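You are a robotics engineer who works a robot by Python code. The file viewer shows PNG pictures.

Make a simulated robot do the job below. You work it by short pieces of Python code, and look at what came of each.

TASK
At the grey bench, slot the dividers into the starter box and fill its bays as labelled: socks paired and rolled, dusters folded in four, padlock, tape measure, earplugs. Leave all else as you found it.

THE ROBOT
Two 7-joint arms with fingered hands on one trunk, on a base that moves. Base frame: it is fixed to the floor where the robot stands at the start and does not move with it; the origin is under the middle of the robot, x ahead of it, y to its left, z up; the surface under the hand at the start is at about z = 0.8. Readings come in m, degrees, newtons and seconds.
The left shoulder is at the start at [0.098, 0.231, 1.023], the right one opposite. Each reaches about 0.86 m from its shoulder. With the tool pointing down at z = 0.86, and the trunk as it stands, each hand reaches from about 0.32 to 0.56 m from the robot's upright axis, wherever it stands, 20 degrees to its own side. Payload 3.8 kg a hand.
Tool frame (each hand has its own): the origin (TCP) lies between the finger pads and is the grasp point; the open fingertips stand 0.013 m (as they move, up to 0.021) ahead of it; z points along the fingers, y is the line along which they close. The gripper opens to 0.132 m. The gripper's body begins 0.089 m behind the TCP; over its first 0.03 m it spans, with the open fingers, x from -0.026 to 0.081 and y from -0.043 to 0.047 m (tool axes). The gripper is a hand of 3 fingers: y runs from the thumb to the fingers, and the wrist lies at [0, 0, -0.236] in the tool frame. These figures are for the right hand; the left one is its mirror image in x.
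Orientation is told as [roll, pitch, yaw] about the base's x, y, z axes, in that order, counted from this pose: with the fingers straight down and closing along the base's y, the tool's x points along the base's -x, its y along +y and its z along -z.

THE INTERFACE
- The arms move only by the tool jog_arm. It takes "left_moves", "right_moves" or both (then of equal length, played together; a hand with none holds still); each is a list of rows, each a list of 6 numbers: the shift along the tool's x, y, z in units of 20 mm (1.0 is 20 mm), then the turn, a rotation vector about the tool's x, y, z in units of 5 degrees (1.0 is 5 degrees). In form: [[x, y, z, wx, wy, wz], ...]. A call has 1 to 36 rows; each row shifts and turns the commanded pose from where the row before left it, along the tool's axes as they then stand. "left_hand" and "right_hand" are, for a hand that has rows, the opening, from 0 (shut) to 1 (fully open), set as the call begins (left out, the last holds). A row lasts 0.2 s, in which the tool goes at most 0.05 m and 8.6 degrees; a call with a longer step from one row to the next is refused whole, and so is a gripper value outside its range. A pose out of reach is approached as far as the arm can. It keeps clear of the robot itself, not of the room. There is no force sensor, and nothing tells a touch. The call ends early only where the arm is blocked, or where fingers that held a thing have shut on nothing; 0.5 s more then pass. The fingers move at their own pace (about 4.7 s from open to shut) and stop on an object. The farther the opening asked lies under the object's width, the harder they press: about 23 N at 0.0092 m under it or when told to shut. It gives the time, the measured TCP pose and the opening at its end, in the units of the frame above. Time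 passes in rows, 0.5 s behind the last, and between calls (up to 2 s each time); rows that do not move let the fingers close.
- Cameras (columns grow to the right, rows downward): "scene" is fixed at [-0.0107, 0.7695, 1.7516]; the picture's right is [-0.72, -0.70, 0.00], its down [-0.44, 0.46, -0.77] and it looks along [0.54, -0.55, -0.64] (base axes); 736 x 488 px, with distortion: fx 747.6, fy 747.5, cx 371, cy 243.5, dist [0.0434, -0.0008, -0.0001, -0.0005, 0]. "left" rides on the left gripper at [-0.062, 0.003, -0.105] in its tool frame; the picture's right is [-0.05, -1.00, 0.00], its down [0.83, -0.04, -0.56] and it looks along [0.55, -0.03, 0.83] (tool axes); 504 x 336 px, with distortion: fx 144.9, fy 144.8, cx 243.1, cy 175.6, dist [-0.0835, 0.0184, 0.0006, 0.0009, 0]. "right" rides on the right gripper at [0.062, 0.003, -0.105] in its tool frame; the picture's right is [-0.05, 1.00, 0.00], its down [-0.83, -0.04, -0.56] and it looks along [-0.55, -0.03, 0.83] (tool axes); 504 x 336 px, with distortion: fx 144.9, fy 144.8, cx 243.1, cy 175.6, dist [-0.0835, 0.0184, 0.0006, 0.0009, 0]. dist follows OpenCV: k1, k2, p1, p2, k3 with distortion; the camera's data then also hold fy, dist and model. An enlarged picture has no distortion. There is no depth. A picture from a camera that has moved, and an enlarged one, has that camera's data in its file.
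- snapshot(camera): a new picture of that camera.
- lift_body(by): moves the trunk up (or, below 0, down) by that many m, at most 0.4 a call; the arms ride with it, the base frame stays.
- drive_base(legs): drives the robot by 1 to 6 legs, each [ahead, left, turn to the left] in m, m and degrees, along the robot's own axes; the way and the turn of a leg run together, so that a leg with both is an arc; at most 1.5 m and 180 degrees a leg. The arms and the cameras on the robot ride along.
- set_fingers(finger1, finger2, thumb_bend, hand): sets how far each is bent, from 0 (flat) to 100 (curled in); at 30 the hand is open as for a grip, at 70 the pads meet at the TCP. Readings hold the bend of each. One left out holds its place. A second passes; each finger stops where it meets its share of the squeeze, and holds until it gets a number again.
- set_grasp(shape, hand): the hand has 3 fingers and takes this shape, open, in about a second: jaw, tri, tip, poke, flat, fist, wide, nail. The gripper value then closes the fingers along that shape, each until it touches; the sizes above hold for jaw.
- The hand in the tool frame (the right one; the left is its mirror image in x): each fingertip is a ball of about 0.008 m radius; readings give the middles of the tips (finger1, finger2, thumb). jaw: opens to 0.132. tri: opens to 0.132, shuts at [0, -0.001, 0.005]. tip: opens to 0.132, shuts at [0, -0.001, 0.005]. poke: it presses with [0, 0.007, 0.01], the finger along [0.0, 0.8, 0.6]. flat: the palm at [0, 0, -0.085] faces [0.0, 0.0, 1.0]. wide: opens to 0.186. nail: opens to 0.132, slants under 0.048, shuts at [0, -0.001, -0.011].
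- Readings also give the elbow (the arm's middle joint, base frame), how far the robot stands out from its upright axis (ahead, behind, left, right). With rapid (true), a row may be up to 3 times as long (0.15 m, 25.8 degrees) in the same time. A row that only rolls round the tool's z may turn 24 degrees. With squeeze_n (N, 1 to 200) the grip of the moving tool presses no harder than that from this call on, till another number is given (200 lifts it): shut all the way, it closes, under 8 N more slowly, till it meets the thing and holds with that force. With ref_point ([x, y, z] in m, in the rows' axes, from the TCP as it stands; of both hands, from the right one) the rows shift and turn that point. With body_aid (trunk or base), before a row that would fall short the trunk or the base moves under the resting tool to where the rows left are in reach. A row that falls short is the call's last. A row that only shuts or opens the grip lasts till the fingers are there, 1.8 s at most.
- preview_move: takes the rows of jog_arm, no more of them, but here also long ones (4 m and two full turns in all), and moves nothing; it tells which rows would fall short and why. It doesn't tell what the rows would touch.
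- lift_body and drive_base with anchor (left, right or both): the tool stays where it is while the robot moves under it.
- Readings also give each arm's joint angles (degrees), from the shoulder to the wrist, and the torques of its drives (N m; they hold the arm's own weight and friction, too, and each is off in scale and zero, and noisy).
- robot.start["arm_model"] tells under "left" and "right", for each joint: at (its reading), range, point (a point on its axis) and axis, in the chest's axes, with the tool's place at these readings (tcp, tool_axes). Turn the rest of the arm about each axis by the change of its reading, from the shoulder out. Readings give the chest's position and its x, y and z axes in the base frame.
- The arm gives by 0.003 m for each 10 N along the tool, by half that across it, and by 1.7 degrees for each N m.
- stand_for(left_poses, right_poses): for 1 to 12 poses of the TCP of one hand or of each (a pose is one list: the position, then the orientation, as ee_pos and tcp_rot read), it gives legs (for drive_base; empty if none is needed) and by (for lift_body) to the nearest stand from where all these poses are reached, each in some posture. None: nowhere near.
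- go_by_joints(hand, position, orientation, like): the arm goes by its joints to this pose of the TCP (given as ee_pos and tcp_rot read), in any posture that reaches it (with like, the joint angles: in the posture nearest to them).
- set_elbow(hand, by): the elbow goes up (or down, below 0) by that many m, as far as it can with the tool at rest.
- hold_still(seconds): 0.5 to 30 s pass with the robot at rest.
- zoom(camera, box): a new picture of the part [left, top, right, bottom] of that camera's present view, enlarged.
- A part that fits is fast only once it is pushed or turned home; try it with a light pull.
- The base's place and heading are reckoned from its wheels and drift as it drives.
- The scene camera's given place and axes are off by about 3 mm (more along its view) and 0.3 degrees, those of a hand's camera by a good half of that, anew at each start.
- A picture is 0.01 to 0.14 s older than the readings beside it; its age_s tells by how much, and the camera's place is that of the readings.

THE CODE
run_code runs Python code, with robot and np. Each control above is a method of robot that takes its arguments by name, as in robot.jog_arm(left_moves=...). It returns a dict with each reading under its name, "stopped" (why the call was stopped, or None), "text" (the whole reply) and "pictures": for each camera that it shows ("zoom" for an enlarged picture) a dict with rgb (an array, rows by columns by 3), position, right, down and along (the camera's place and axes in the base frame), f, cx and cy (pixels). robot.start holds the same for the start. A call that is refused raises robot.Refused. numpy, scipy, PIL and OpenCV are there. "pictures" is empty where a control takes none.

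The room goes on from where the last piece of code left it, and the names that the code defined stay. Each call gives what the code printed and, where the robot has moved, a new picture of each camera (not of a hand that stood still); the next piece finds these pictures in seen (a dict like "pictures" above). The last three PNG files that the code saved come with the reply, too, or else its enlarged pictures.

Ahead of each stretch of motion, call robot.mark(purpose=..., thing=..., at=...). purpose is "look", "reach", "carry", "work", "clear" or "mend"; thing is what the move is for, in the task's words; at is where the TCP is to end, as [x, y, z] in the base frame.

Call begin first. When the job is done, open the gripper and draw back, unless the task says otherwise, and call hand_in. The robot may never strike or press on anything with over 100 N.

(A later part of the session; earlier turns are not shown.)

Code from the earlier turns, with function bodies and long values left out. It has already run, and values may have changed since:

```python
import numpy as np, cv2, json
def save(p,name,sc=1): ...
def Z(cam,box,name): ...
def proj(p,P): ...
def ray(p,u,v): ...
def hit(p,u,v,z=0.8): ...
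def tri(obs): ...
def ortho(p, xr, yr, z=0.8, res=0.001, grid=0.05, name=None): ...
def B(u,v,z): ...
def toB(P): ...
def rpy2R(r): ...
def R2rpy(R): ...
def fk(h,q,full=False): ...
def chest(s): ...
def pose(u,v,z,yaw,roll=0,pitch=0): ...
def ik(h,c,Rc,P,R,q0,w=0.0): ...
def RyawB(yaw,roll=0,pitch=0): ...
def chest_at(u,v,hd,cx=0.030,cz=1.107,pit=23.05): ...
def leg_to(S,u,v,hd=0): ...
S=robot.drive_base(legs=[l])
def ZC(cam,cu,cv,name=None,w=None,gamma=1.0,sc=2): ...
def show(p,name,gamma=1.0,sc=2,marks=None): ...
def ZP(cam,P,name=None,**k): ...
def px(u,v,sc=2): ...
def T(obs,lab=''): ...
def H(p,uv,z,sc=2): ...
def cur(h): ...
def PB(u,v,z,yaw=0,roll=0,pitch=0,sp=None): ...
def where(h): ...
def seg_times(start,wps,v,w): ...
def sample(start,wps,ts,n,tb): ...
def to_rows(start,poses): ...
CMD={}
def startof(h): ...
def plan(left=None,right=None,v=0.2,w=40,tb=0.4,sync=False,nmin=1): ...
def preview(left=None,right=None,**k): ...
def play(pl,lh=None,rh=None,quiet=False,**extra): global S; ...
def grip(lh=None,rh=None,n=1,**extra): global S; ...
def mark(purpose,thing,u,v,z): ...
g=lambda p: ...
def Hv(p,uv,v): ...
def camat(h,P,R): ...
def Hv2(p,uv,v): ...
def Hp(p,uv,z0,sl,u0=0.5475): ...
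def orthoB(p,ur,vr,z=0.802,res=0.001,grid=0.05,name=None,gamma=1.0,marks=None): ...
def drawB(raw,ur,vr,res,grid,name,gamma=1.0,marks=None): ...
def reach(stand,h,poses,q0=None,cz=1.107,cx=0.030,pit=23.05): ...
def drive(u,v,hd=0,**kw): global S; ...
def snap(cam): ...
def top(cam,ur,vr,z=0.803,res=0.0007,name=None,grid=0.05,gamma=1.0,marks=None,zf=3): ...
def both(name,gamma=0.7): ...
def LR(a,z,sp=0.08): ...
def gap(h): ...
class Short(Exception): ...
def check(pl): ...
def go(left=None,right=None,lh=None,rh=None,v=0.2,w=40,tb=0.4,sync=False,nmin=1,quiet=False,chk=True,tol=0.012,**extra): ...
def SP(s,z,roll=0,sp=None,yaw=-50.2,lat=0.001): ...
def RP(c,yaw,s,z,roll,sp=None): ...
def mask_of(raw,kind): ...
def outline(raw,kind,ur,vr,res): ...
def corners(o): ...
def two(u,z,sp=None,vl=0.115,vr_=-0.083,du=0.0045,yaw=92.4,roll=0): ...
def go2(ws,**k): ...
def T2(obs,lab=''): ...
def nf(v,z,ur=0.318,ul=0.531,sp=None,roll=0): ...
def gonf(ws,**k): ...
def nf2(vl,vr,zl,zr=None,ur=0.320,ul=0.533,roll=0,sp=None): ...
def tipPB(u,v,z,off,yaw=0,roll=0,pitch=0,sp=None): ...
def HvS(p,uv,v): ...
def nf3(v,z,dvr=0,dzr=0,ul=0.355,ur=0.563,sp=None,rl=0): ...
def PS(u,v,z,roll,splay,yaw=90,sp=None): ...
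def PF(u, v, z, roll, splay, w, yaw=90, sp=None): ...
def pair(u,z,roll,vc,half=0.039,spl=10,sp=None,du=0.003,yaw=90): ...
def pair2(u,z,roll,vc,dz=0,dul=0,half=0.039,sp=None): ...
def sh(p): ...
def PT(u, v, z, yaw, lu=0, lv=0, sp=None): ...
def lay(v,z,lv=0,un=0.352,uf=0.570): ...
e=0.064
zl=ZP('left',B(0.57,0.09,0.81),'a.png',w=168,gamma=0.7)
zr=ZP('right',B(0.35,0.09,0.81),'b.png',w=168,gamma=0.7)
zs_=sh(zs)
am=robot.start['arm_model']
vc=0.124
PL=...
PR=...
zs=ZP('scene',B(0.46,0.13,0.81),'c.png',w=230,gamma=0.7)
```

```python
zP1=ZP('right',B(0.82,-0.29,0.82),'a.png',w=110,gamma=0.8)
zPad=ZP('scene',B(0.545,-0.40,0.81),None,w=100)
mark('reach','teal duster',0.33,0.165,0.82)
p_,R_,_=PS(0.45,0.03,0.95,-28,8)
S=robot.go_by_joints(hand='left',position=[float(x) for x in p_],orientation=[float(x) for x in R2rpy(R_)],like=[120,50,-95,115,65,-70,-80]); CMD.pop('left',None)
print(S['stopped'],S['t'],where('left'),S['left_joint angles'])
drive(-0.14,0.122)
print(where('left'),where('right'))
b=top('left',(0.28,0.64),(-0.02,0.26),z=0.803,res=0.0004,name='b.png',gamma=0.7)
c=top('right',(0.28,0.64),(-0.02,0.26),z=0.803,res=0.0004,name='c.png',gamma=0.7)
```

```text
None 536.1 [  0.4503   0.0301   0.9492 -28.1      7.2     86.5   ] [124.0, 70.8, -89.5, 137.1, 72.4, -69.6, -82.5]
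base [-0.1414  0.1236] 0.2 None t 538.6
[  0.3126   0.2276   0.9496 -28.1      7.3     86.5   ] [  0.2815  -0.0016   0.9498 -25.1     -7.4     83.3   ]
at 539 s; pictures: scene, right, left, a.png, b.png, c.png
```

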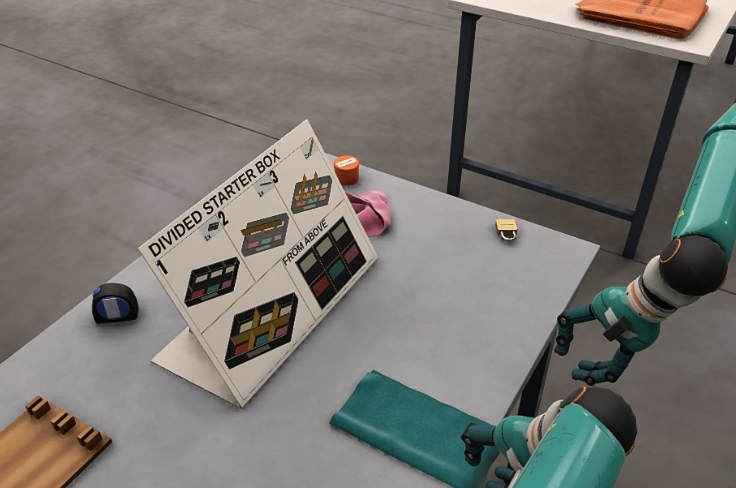

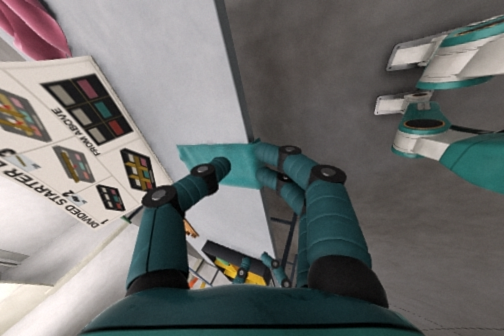

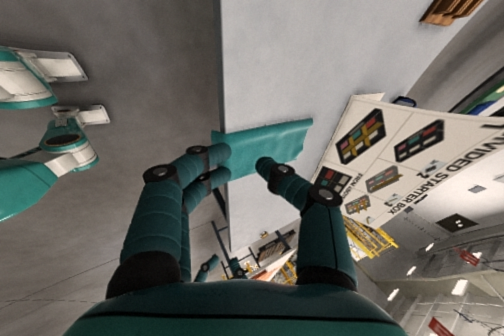

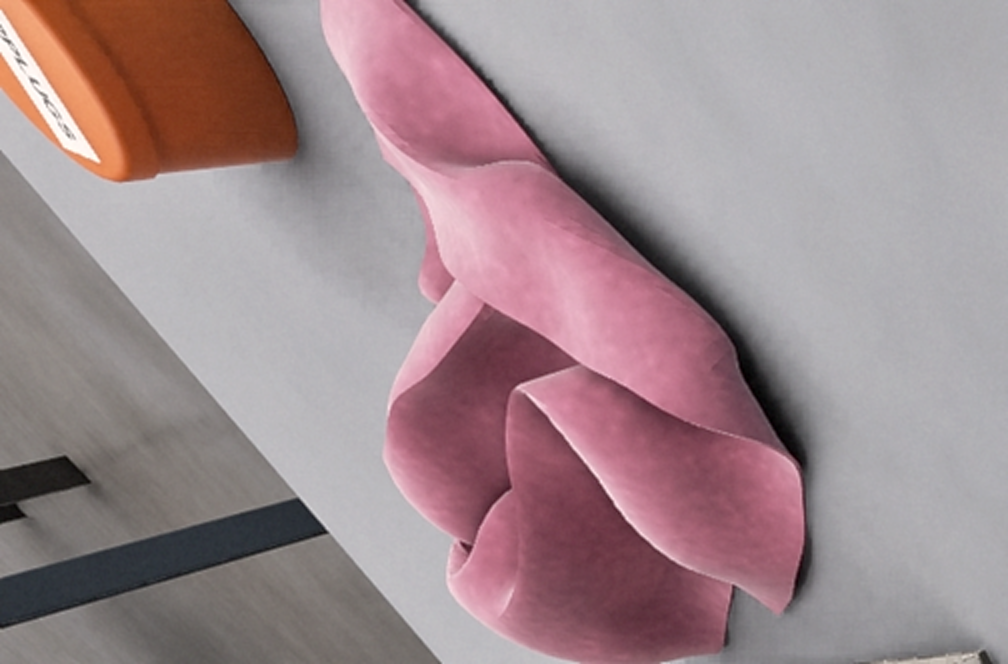

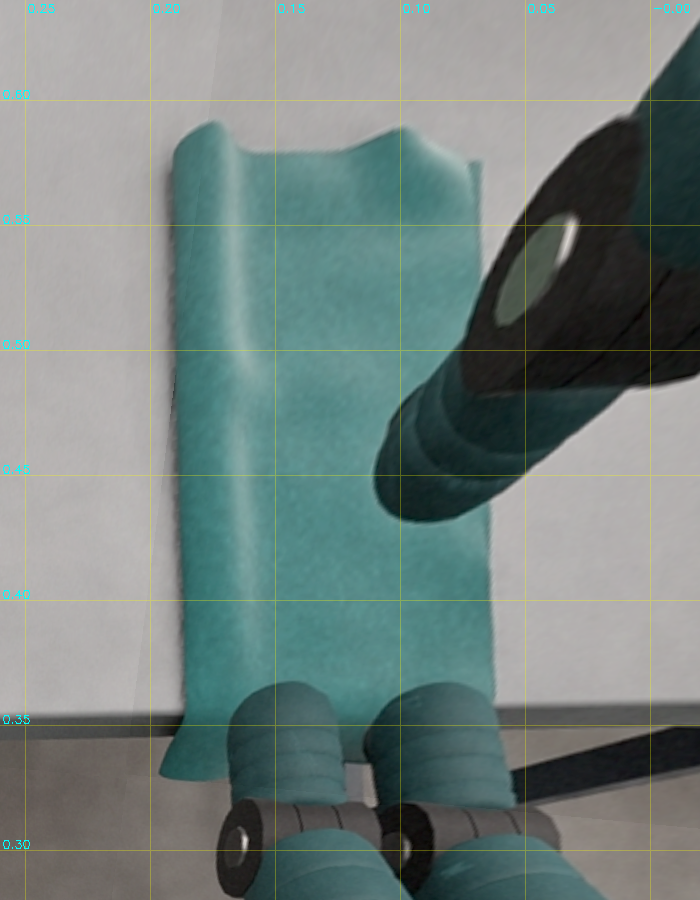

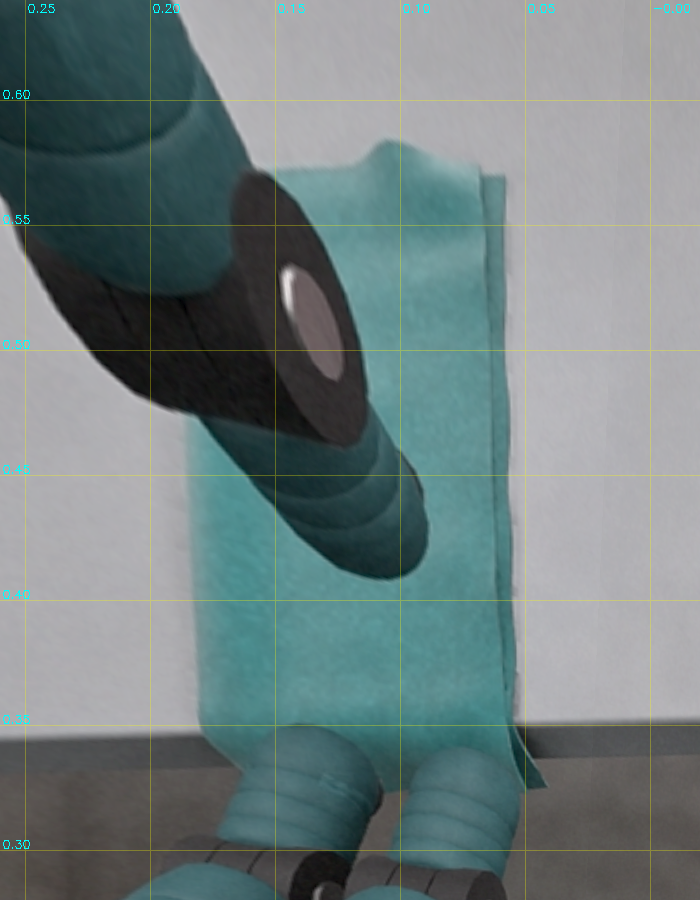

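```python
vc=0.121
go(left=[PF(0.275,vc+0.05,0.83,-40,8,0.068),PF(0.30,vc+0.041,0.755,-55,10,0.068)],right=[PF(0.27,vc-0.055,0.83,-40,-8,0.068),PF(0.30,vc-0.041,0.755,-55,-10,0.068)],lh=0.515,rh=0.515,sync=True,v=0.13,w=25)
zl=ZP('left',B(0.345,0.14,0.79),'a.png',w=200,gamma=0.7)
zr=ZP('right',B(0.345,0.10,0.79),'b.png',w=200,gamma=0.7)
```

```text
left [  0.3189   0.1634   0.7926 -55.5      5.7     81.6   ] err mm [-1.1  0.5  0.4] deg [ 0.  -0.1 -0.2] grip 0.0672 t 541.2
right [  0.3193   0.0797   0.7926 -55.3     -5.6     98.3   ] err mm [-0.7  0.6  0.4] deg [-0.1  0.1  0.1] grip 0.0675 t 541.2
at 541 s; pictures: scene, right, left, a.png, b.png
```

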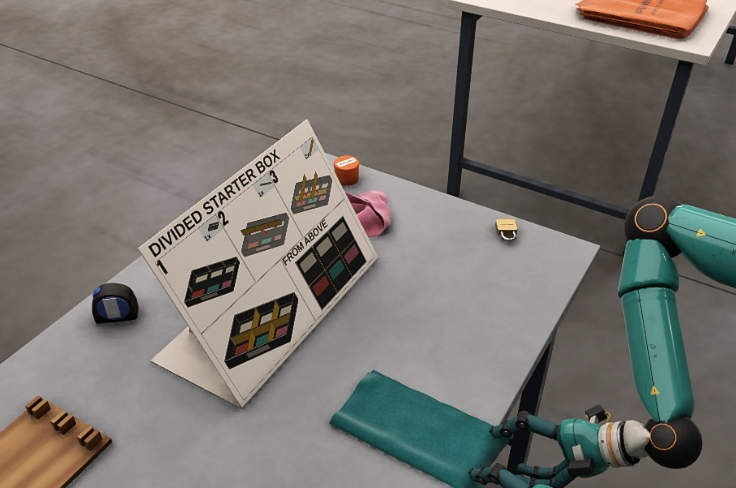

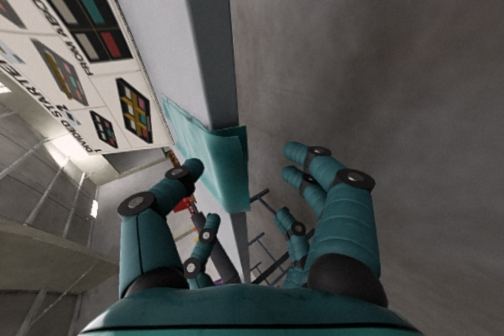

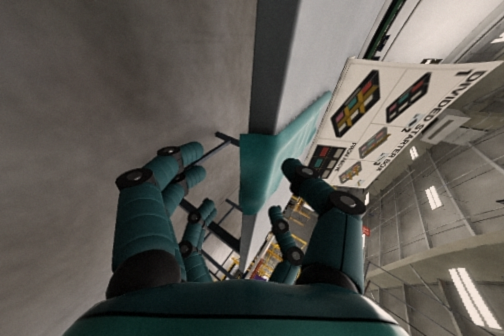

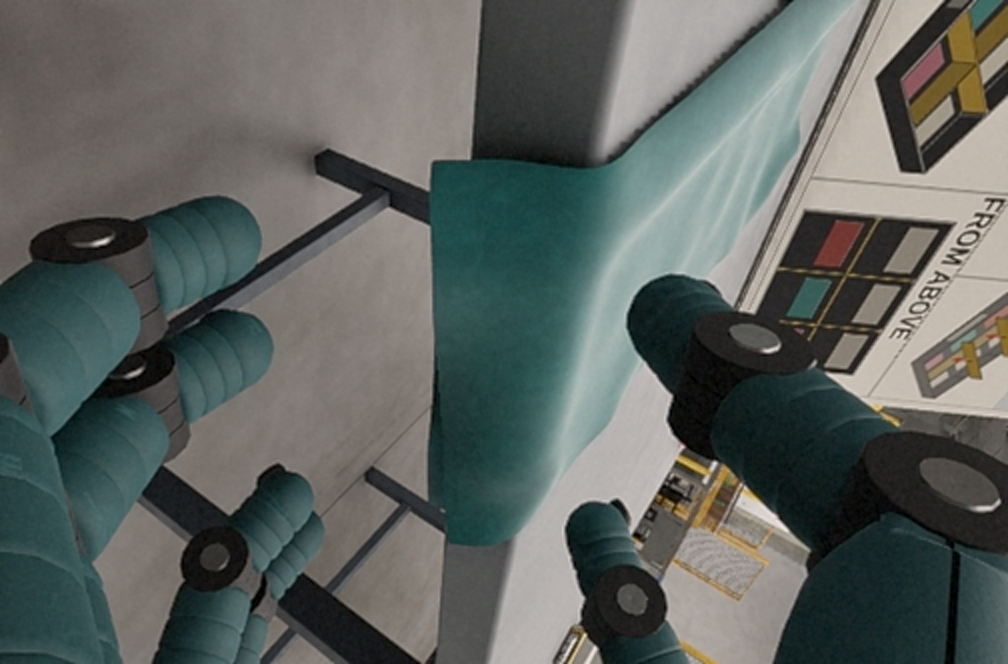

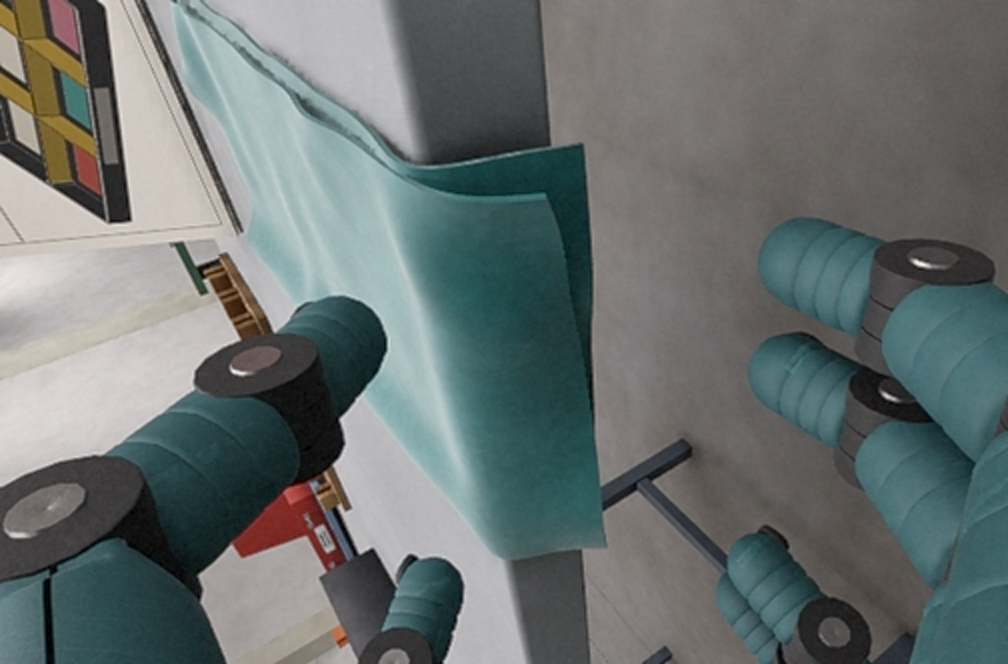

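```python
T2([(zl,433,162),(zr,606,547)],'crease corner')
T2([(zl,446,540),(zr,545,194)],'open top corner')
for v in (0.055,0.06,0.065): print(v,HvS(zr,(583,145),v),HvS(zr,(545,194),v))
print('edge top',H(zl,(615,100),0.798),H(zl,(505,600),0.798),H(zr,(405,100),0.798),H(zr,(512,620),0.798))
print('edge bot',H(zl,(477,100),0.772),H(zl,(442,600),0.772),H(zr,(545,100),0.772),H(zr,(585,620),0.772))
# line intersection in the u-z plane from both cameras
def plane(p,a,b):
    c=toB(np.array(p['position'])); d1=H(p,a,0.7)-c; d2=H(p,b,0.7)-c; n=np.cross(d1,d2); return c,n/np.linalg.norm(n)
for nm,(a,b,c_,d) in dict(top=((615,100),(505,600),(405,100),(512,620)),bot=((477,100),(442,600),(545,100),(585,620))).items():
    print(nm,plane(zl,a,b),plane(zr,c_,d))
```

```text
crease corner [0.3337 0.1832 0.7758] [array([-4.4, -0.1]), array([-2.6,  0.1])]
open top corner [0.3359 0.0614 0.7851] [array([-1.4, -0.1]), array([-2.3,  0.2])]
0.055 [0.3355 0.055  0.7755] [0.3253 0.055  0.7906]
0.06 [0.3444 0.06   0.7692] [0.3332 0.06   0.7858]
0.065 [0.3533 0.065  0.7629] [0.3411 0.065  0.7809]
edge top [0.3633 0.1916 0.798 ] [ 0.3644 -0.0071  0.798 ] [0.3581 0.0475 0.798 ] [0.3641 0.2523 0.798 ]
edge bot [0.3564 0.1864 0.772 ] [ 0.3602 -0.0314  0.772 ] [0.3525 0.0529 0.772 ] [0.3516 0.2636 0.772 ]
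top (array([0.2415, 0.243 , 0.843 ]), array([-0.3475, -0.0021, -0.9377])) (array([0.2407, 0.0015, 0.843 ]), array([ 0.3616, -0.0106,  0.9323]))
bot (array([0.2415, 0.243 , 0.843 ]), array([-0.5292, -0.0093, -0.8484])) (array([0.2407, 0.0015, 0.843 ]), array([0.5352, 0.0024, 0.8447]))
at 541 s; pictures: none, as the robot has not moved
```

```python
vl,vr=vc+0.042,vc-0.040
go(left=[PF(0.346,vl,0.754,-55,10,0.068)],right=[PF(0.346,vr,0.754,-55,-10,0.068)],sync=True,v=0.07)
go(left=[PF(0.343,vl,0.772,-55,10,0.06),PF(0.340,vl,0.800,-52,10,0.04)],right=[PF(0.343,vr,0.772,-55,-10,0.06),PF(0.340,vr,0.800,-52,-10,0.04)],sync=True,v=0.04,lh=0.303,rh=0.303)
zl=ZP('left',B(0.345,0.15,0.805),'a.png',w=168,gamma=0.7)
zr=ZP('right',B(0.345,0.09,0.805),'b.png',w=168,gamma=0.7)
```

```text
left [  0.3651   0.1651   0.7914 -55.5      5.7     81.7   ] err mm [-0.9  1.2  0.2] deg [ 0.  -0.1 -0.1] grip 0.0672 t 542.9
right [  0.3663   0.0807   0.7921 -55.3     -5.5     98.3   ] err mm [0.3 0.6 0.9] deg [-0.2  0.1  0.1] grip 0.0675 t 542.9
left [  0.3522   0.1645   0.8248 -52.4      6.      82.1   ] err mm [-1.2  0.6 -0.3] deg [0.1 0.  0. ] grip 0.0394 t 544.5
right [  0.3531   0.0805   0.8256 -52.5     -6.3     98.1   ] err mm [-0.2  0.4  0.5] deg [ 0.2 -0.1  0.2] grip 0.0402 t 544.5
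at 545 s; pictures: scene, right, left, a.png, b.png
```

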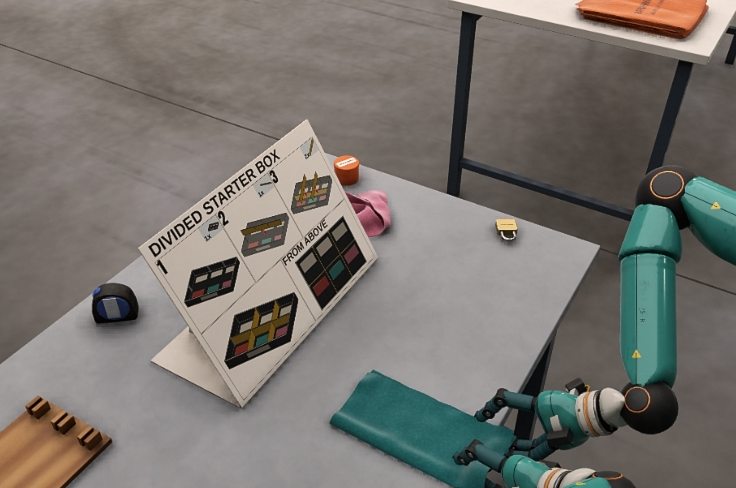

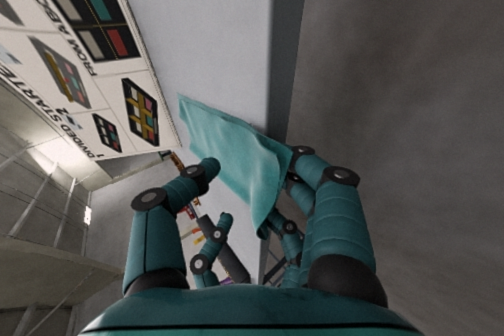

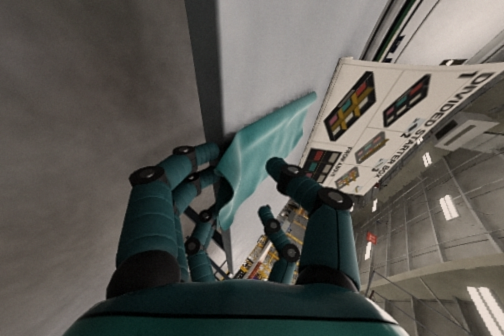

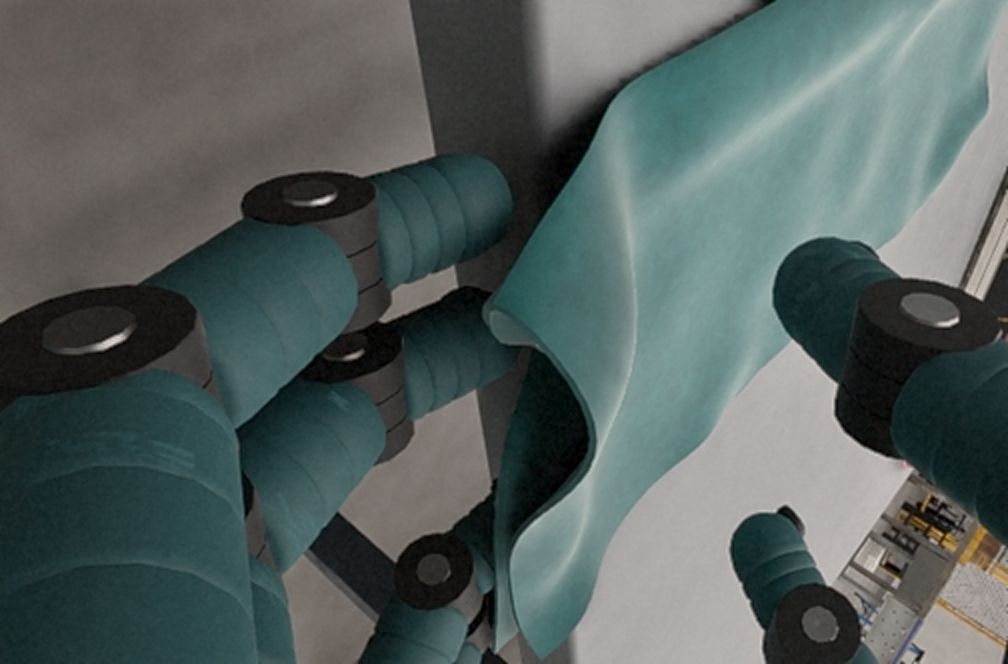

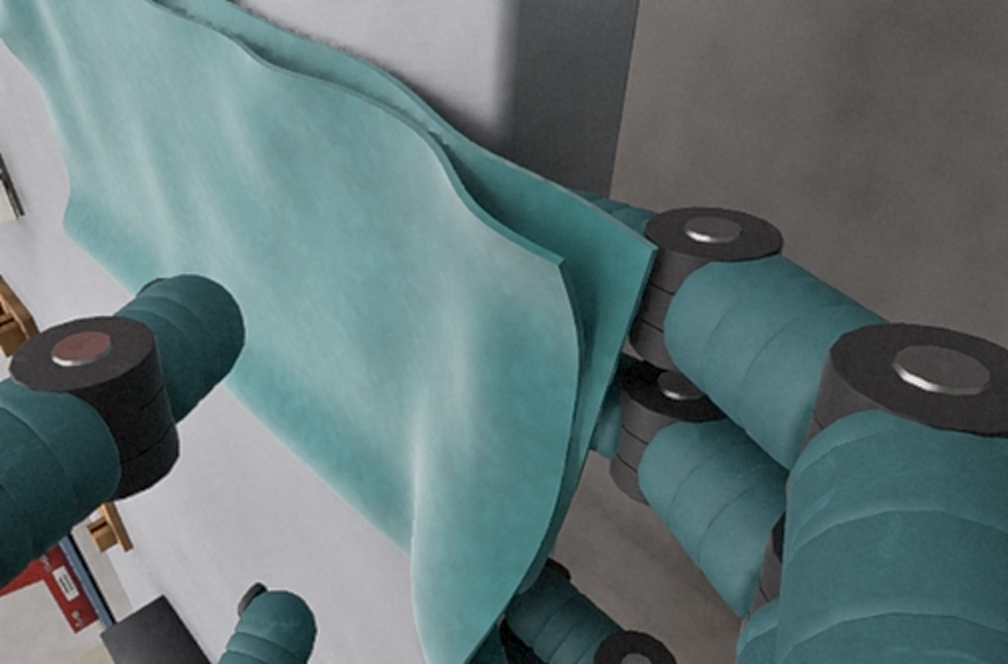

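```python
zs=ZP('scene',B(0.345,0.14,0.81),'a.png',w=110,gamma=0.6)
zr2=ZP('right',B(0.335,0.165,0.81),'b.png',w=100,gamma=0.6)
zl2=ZP('left',B(0.335,0.145,0.805),'c.png',w=90,gamma=0.6)
```

```text
at 545 s; pictures: a.png, b.png, c.png
```

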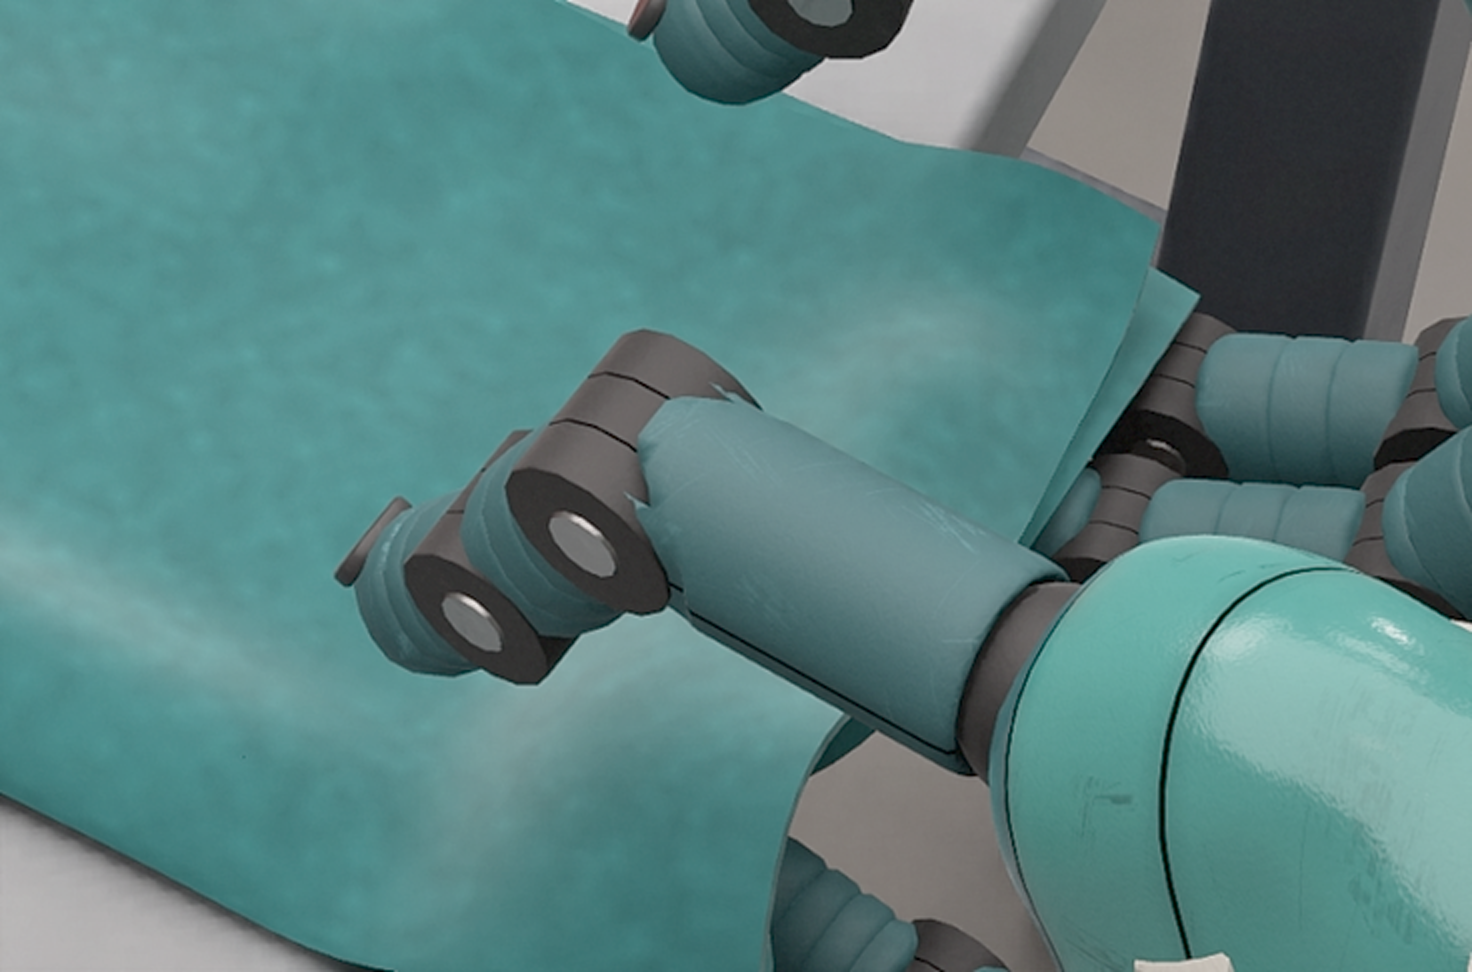

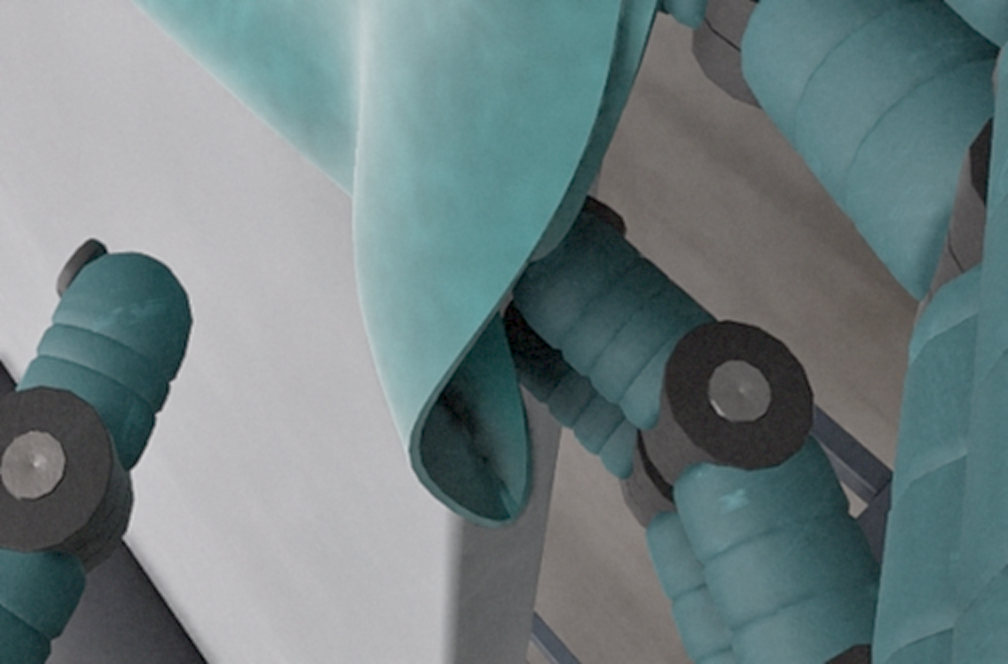

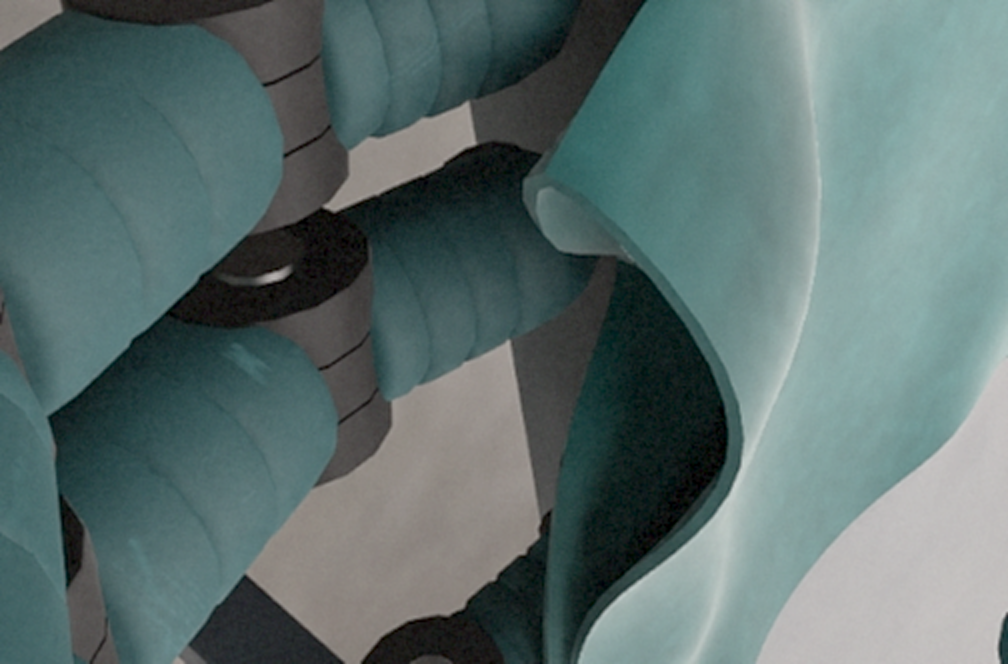

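```python
T2([(zl2,528,185),(zr2,500,525)],'crease')
T2([(zl2,742,440),(zr2,411,450)],'arch')
T2([(zl2,612,265),(zr2,503,320)],'low edge')
for h in('left','right'):
    P,R=cur(h); print(h,[np.round(toB(P+R@np.array(f)),4) for f in S[h+'_fingertips']])
T2([(sh(zs),1198,295),(zr,657,247)],'low corner'); T2([(sh(zs),1158,230),(zr,561,263)],'top corner')
```

```text
crease [0.3219 0.181  0.8228] [array([-10.1,   1.2]), array([-4.8, -1. ])]
arch [0.3292 0.1583 0.8326] [array([-14.2,   0.3]), array([-8.8, -0.3])]
low edge [0.3348 0.1586 0.8134] [array([-17.8,   1.8]), array([-11.3,  -1.4])]
left [array([0.3407, 0.176 , 0.7967]), array([0.3386, 0.1523, 0.8005]), array([0.3733, 0.1635, 0.8448])]
right [array([0.3411, 0.0694, 0.7995]), array([0.3381, 0.0931, 0.8001]), array([0.374 , 0.0816, 0.8454])]
low corner [0.3264 0.0622 0.8015] [array([ 9.8, 10.8]), array([-11.2,  -5.5])]
top corner [0.3326 0.0635 0.8112] [array([7.1, 9.2]), array([-8.5, -4.5])]
at 545 s; pictures: none, as the robot has not moved
```

```python
go(left=[PS(0.347,vl,0.821,-50,10)],right=[PS(0.346,vr,0.819,-50,-10)],sync=True,lh=0,rh=0,v=0.012,nmin=8)
print(gap('left'),gap('right'))
zl=ZP('left',B(0.345,0.16,0.82),'a.png',w=140,gamma=0.7)
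zr=ZP('right',B(0.345,0.085,0.82),'b.png',w=140,gamma=0.7)
```

```text
left [  0.346    0.1636   0.8215 -50.4      6.4     82.3   ] err mm [-1.   0.6  0.5] deg [ 0.  0. -0.] grip 0.0 t 546.6
right [  0.3456   0.0814   0.8196 -50.3     -6.4     97.9   ] err mm [-0.4  0.4  0.6] deg [-0.   0.1  0.2] grip 0.0 t 546.6
[0.016  0.0189] [0.0173 0.0156]
at 547 s; pictures: scene, right, left, a.png, b.png
```

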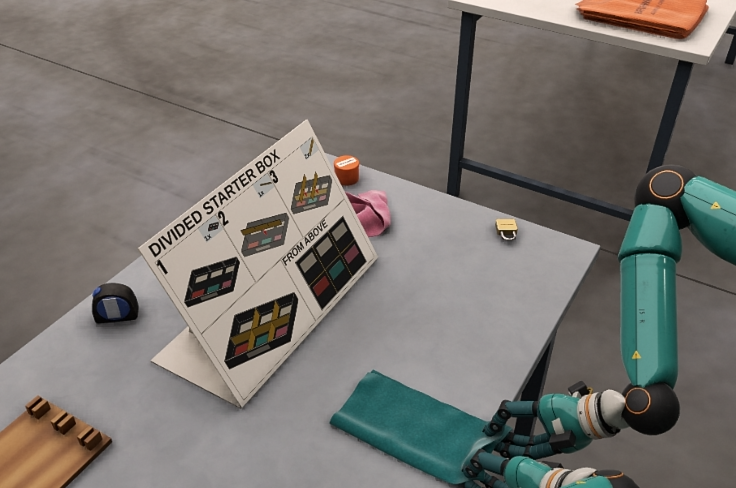

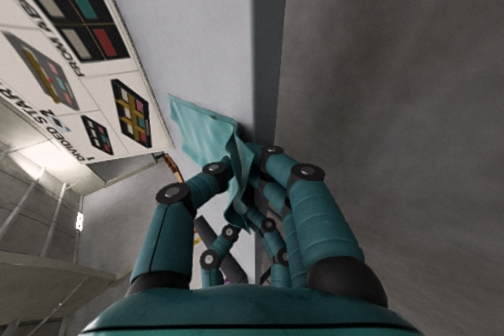

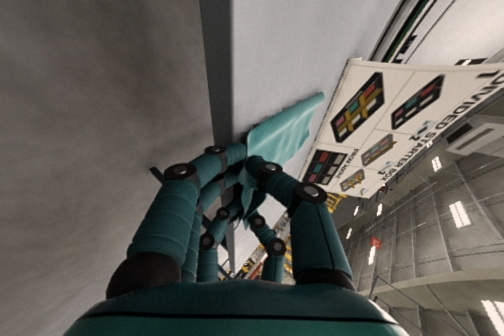

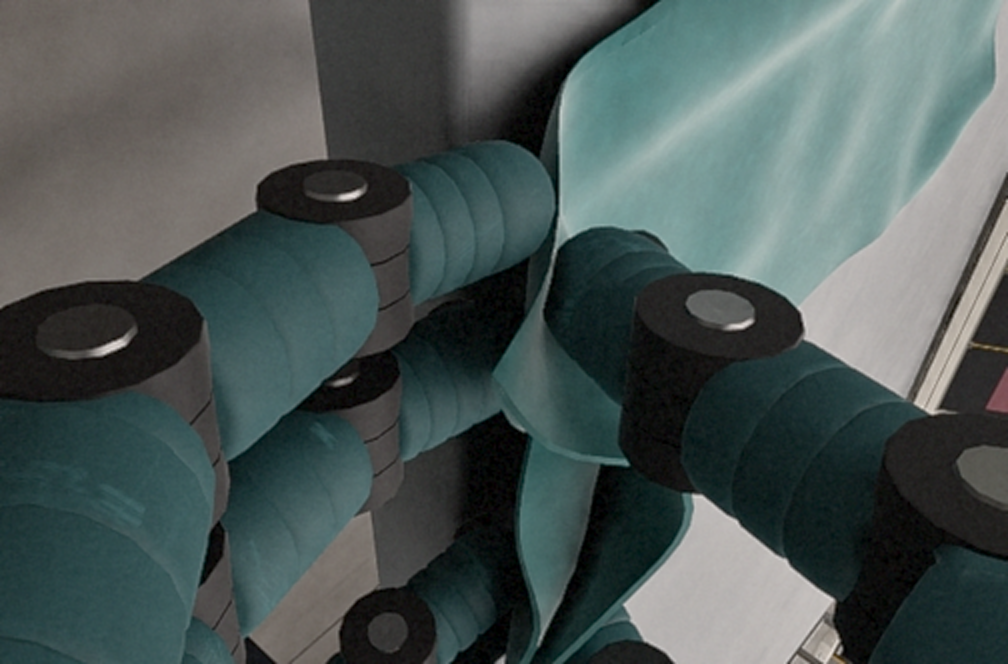

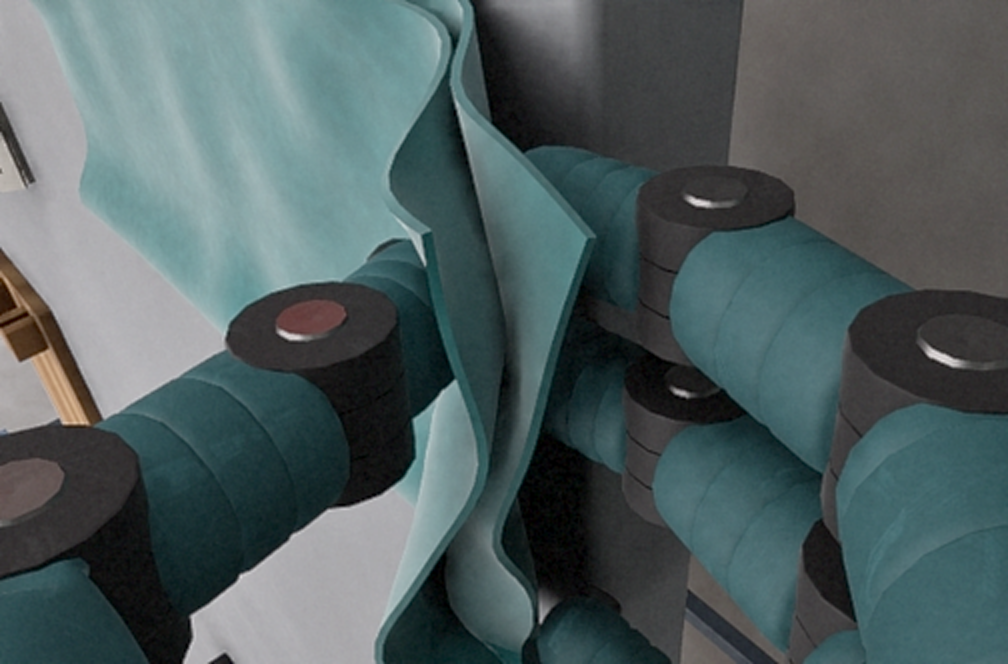

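```python
mark('carry','teal duster',0.34,0.122,1.15)
grip(lh=0,rh=0,n=2)
print(gap('left'),gap('right'))
vc=0.122
gonf([pair(0.41,0.97,-22,vc,half=0.040,du=0),pair(0.40,1.07,-8,vc,half=0.040,du=0),pair(0.34,1.15,-5,vc,half=0.040,du=0)],v=0.15)
print(gap('left'),gap('right'))
zs=ZP('scene',B(0.34,0.12,1.0),'a.png',w=260,gamma=0.6)
both('b.png')
```

```text
left [  0.346    0.1635   0.8215 -50.4      6.4     82.3   ] grip 0.0 [71.0, 69.0, 70.0] None
right [  0.3456   0.0815   0.8194 -50.3     -6.4     97.9   ] grip 0.0 [72.0, 71.0, 70.0] None
[0.0137 0.0181] [0.0111 0.0116]
left [ 0.3391  0.162   1.1503 -4.9    10.1    89.1   ] err mm [-0.9  0.   0.3] deg [-0.1  0.2 -0.1] grip 0.0 t 551.0
right [  0.3384   0.0833   1.1504  -5.4    -10.1     91.1   ] err mm [-1.6  1.3  0.4] deg [ 0.1 -0.3  0.2] grip 0.0 t 551.0
[0.0112 0.0131] [0.0111 0.0116]
at 552 s; pictures: scene, right, left, a.png, b.png
```

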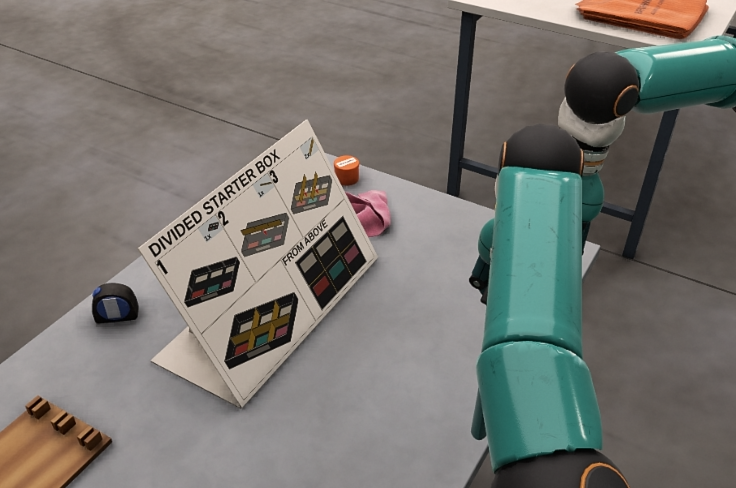

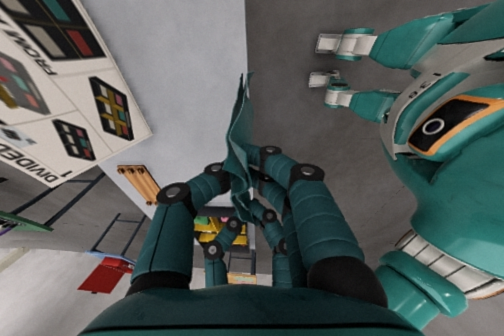

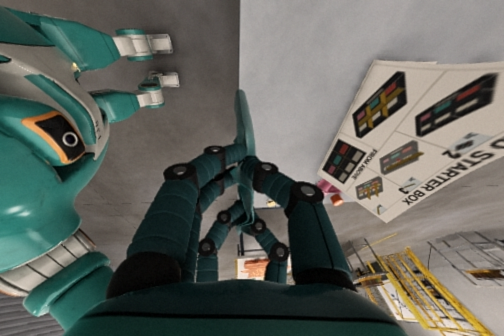

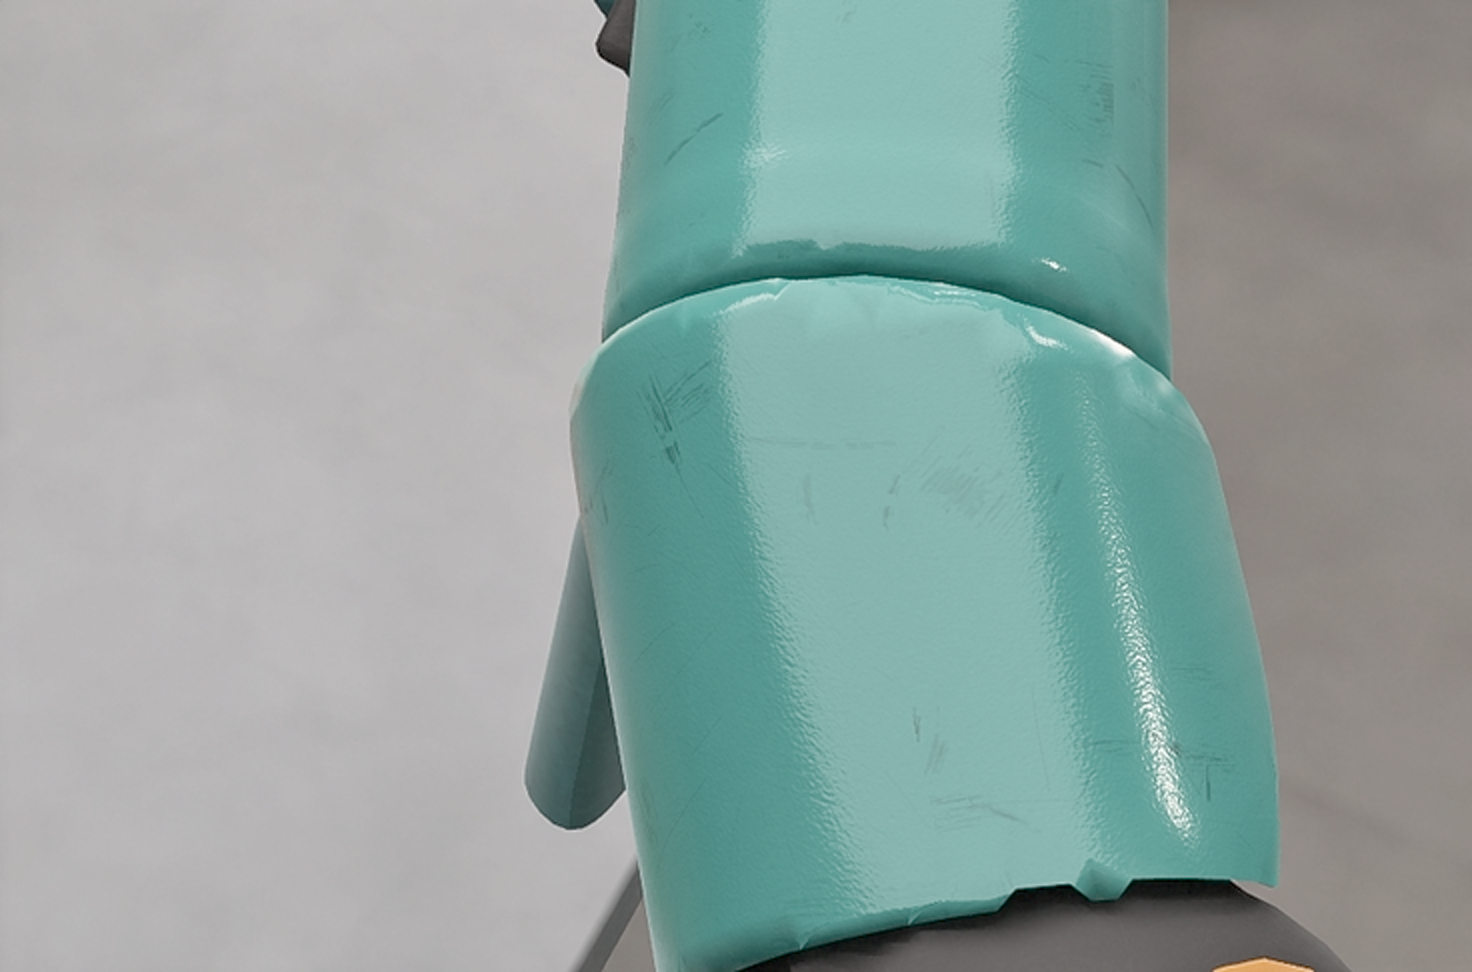

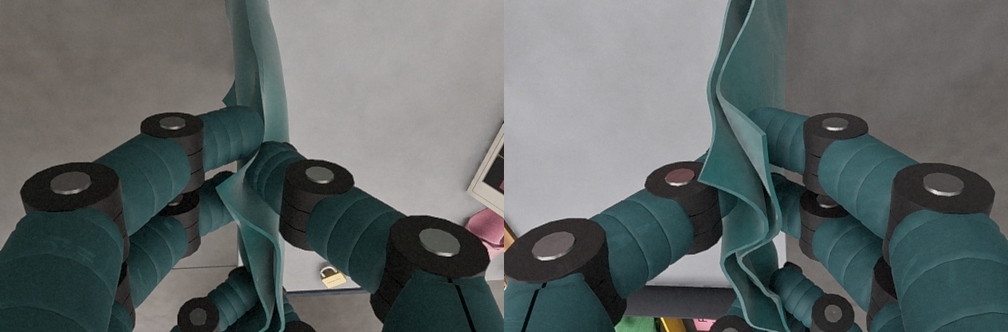

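```python
L=snap('left'); Rr=snap('right')
zl=ZP('left',B(0.345,0.15,0.91),'a.png',w=84,gamma=0.6)
zr=ZP('right',B(0.345,0.09,0.91),'b.png',w=84,gamma=0.6)
print(HvS(sh(zs),(560,815),0.184),HvS(sh(zs),(560,815),0.19))
```

```text
[0.3533 0.184  0.9305] [0.3513 0.19   0.939 ]
at 552 s; pictures: a.png, b.png
```

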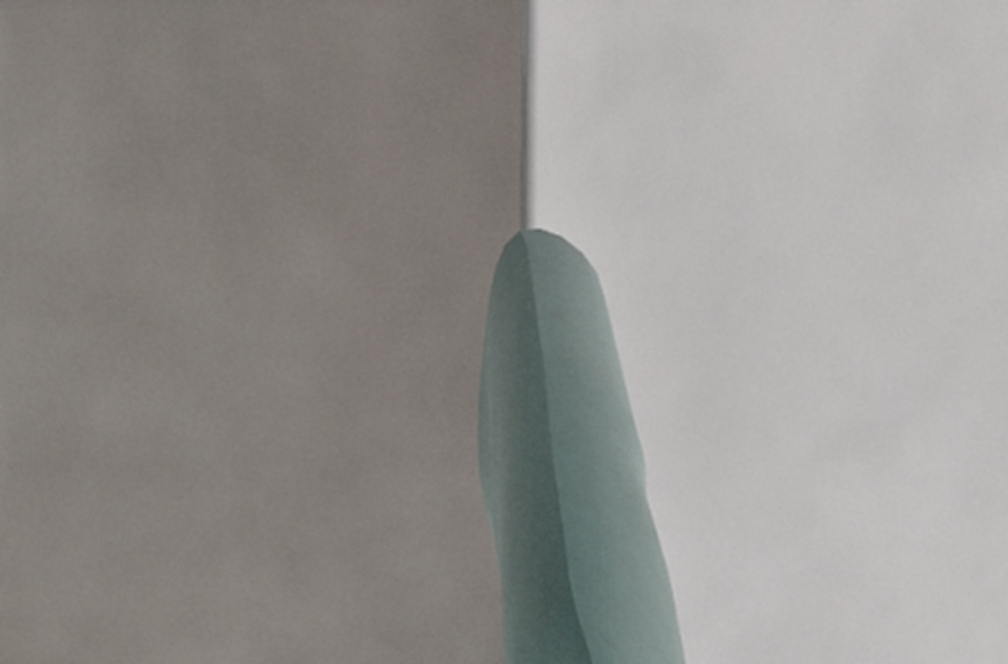

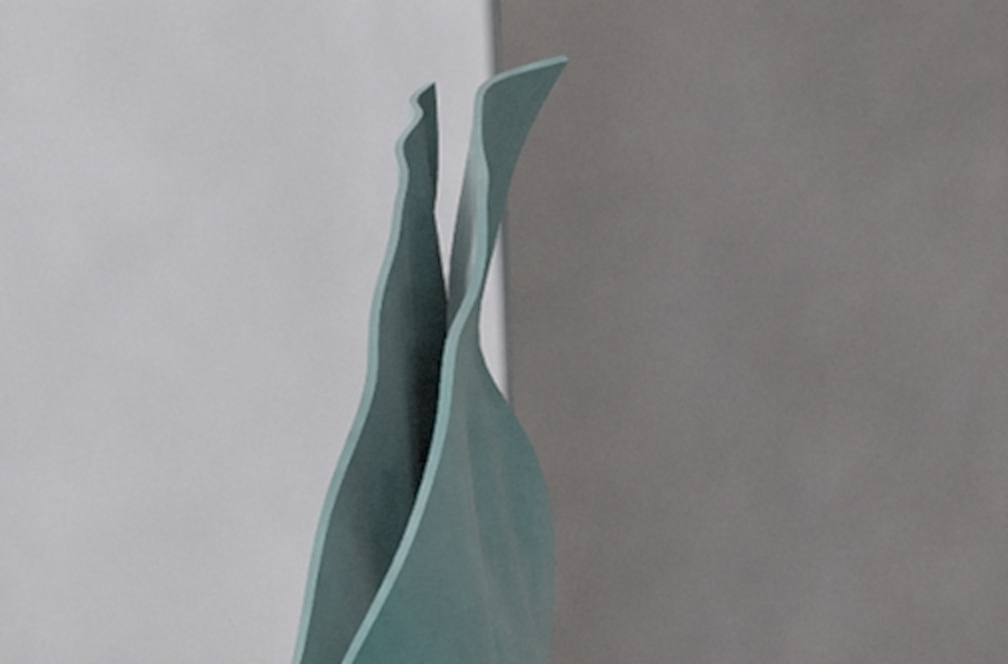

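```python
T2([(sh(zs),570,829),(zl,530,230)],'crease bottom')
for z_ in(0.905,0.915): print(H(zr,(433,84),z_),H(zr,(566,58),z_),H(zl,(530,230),z_))
mark('carry','teal duster',0.465,0.96,1.15)
drive(-0.015,0.962)
print(where('left'),where('right'))
a=top('left',(0.33,0.80),(0.66,1.27),z=0.865,res=0.0006,name='a.png',gamma=0.7)
b=top('right',(0.33,0.80),(0.66,1.27),z=0.865,res=0.0006,name='b.png',gamma=0.7)
```

```text
crease bottom [0.3515 0.1708 0.91  ] [array([6.6, 1.2]), array([ 7.9, -2.9])]
[0.3568 0.0494 0.905 ] [0.3336 0.0466 0.905 ] [0.3489 0.1687 0.905 ]
[0.3559 0.0481 0.915 ] [0.3333 0.0454 0.915 ] [0.3483 0.1709 0.915 ]
base [-0.0161  0.9655] 0.6 None t 559.9
[ 0.4623  1.0095  1.1499 -4.9    10.1    89.5   ] [  0.463    0.9306   1.1497  -5.4    -10.1     91.6   ]
at 560 s; pictures: scene, right, left, a.png, b.png
```

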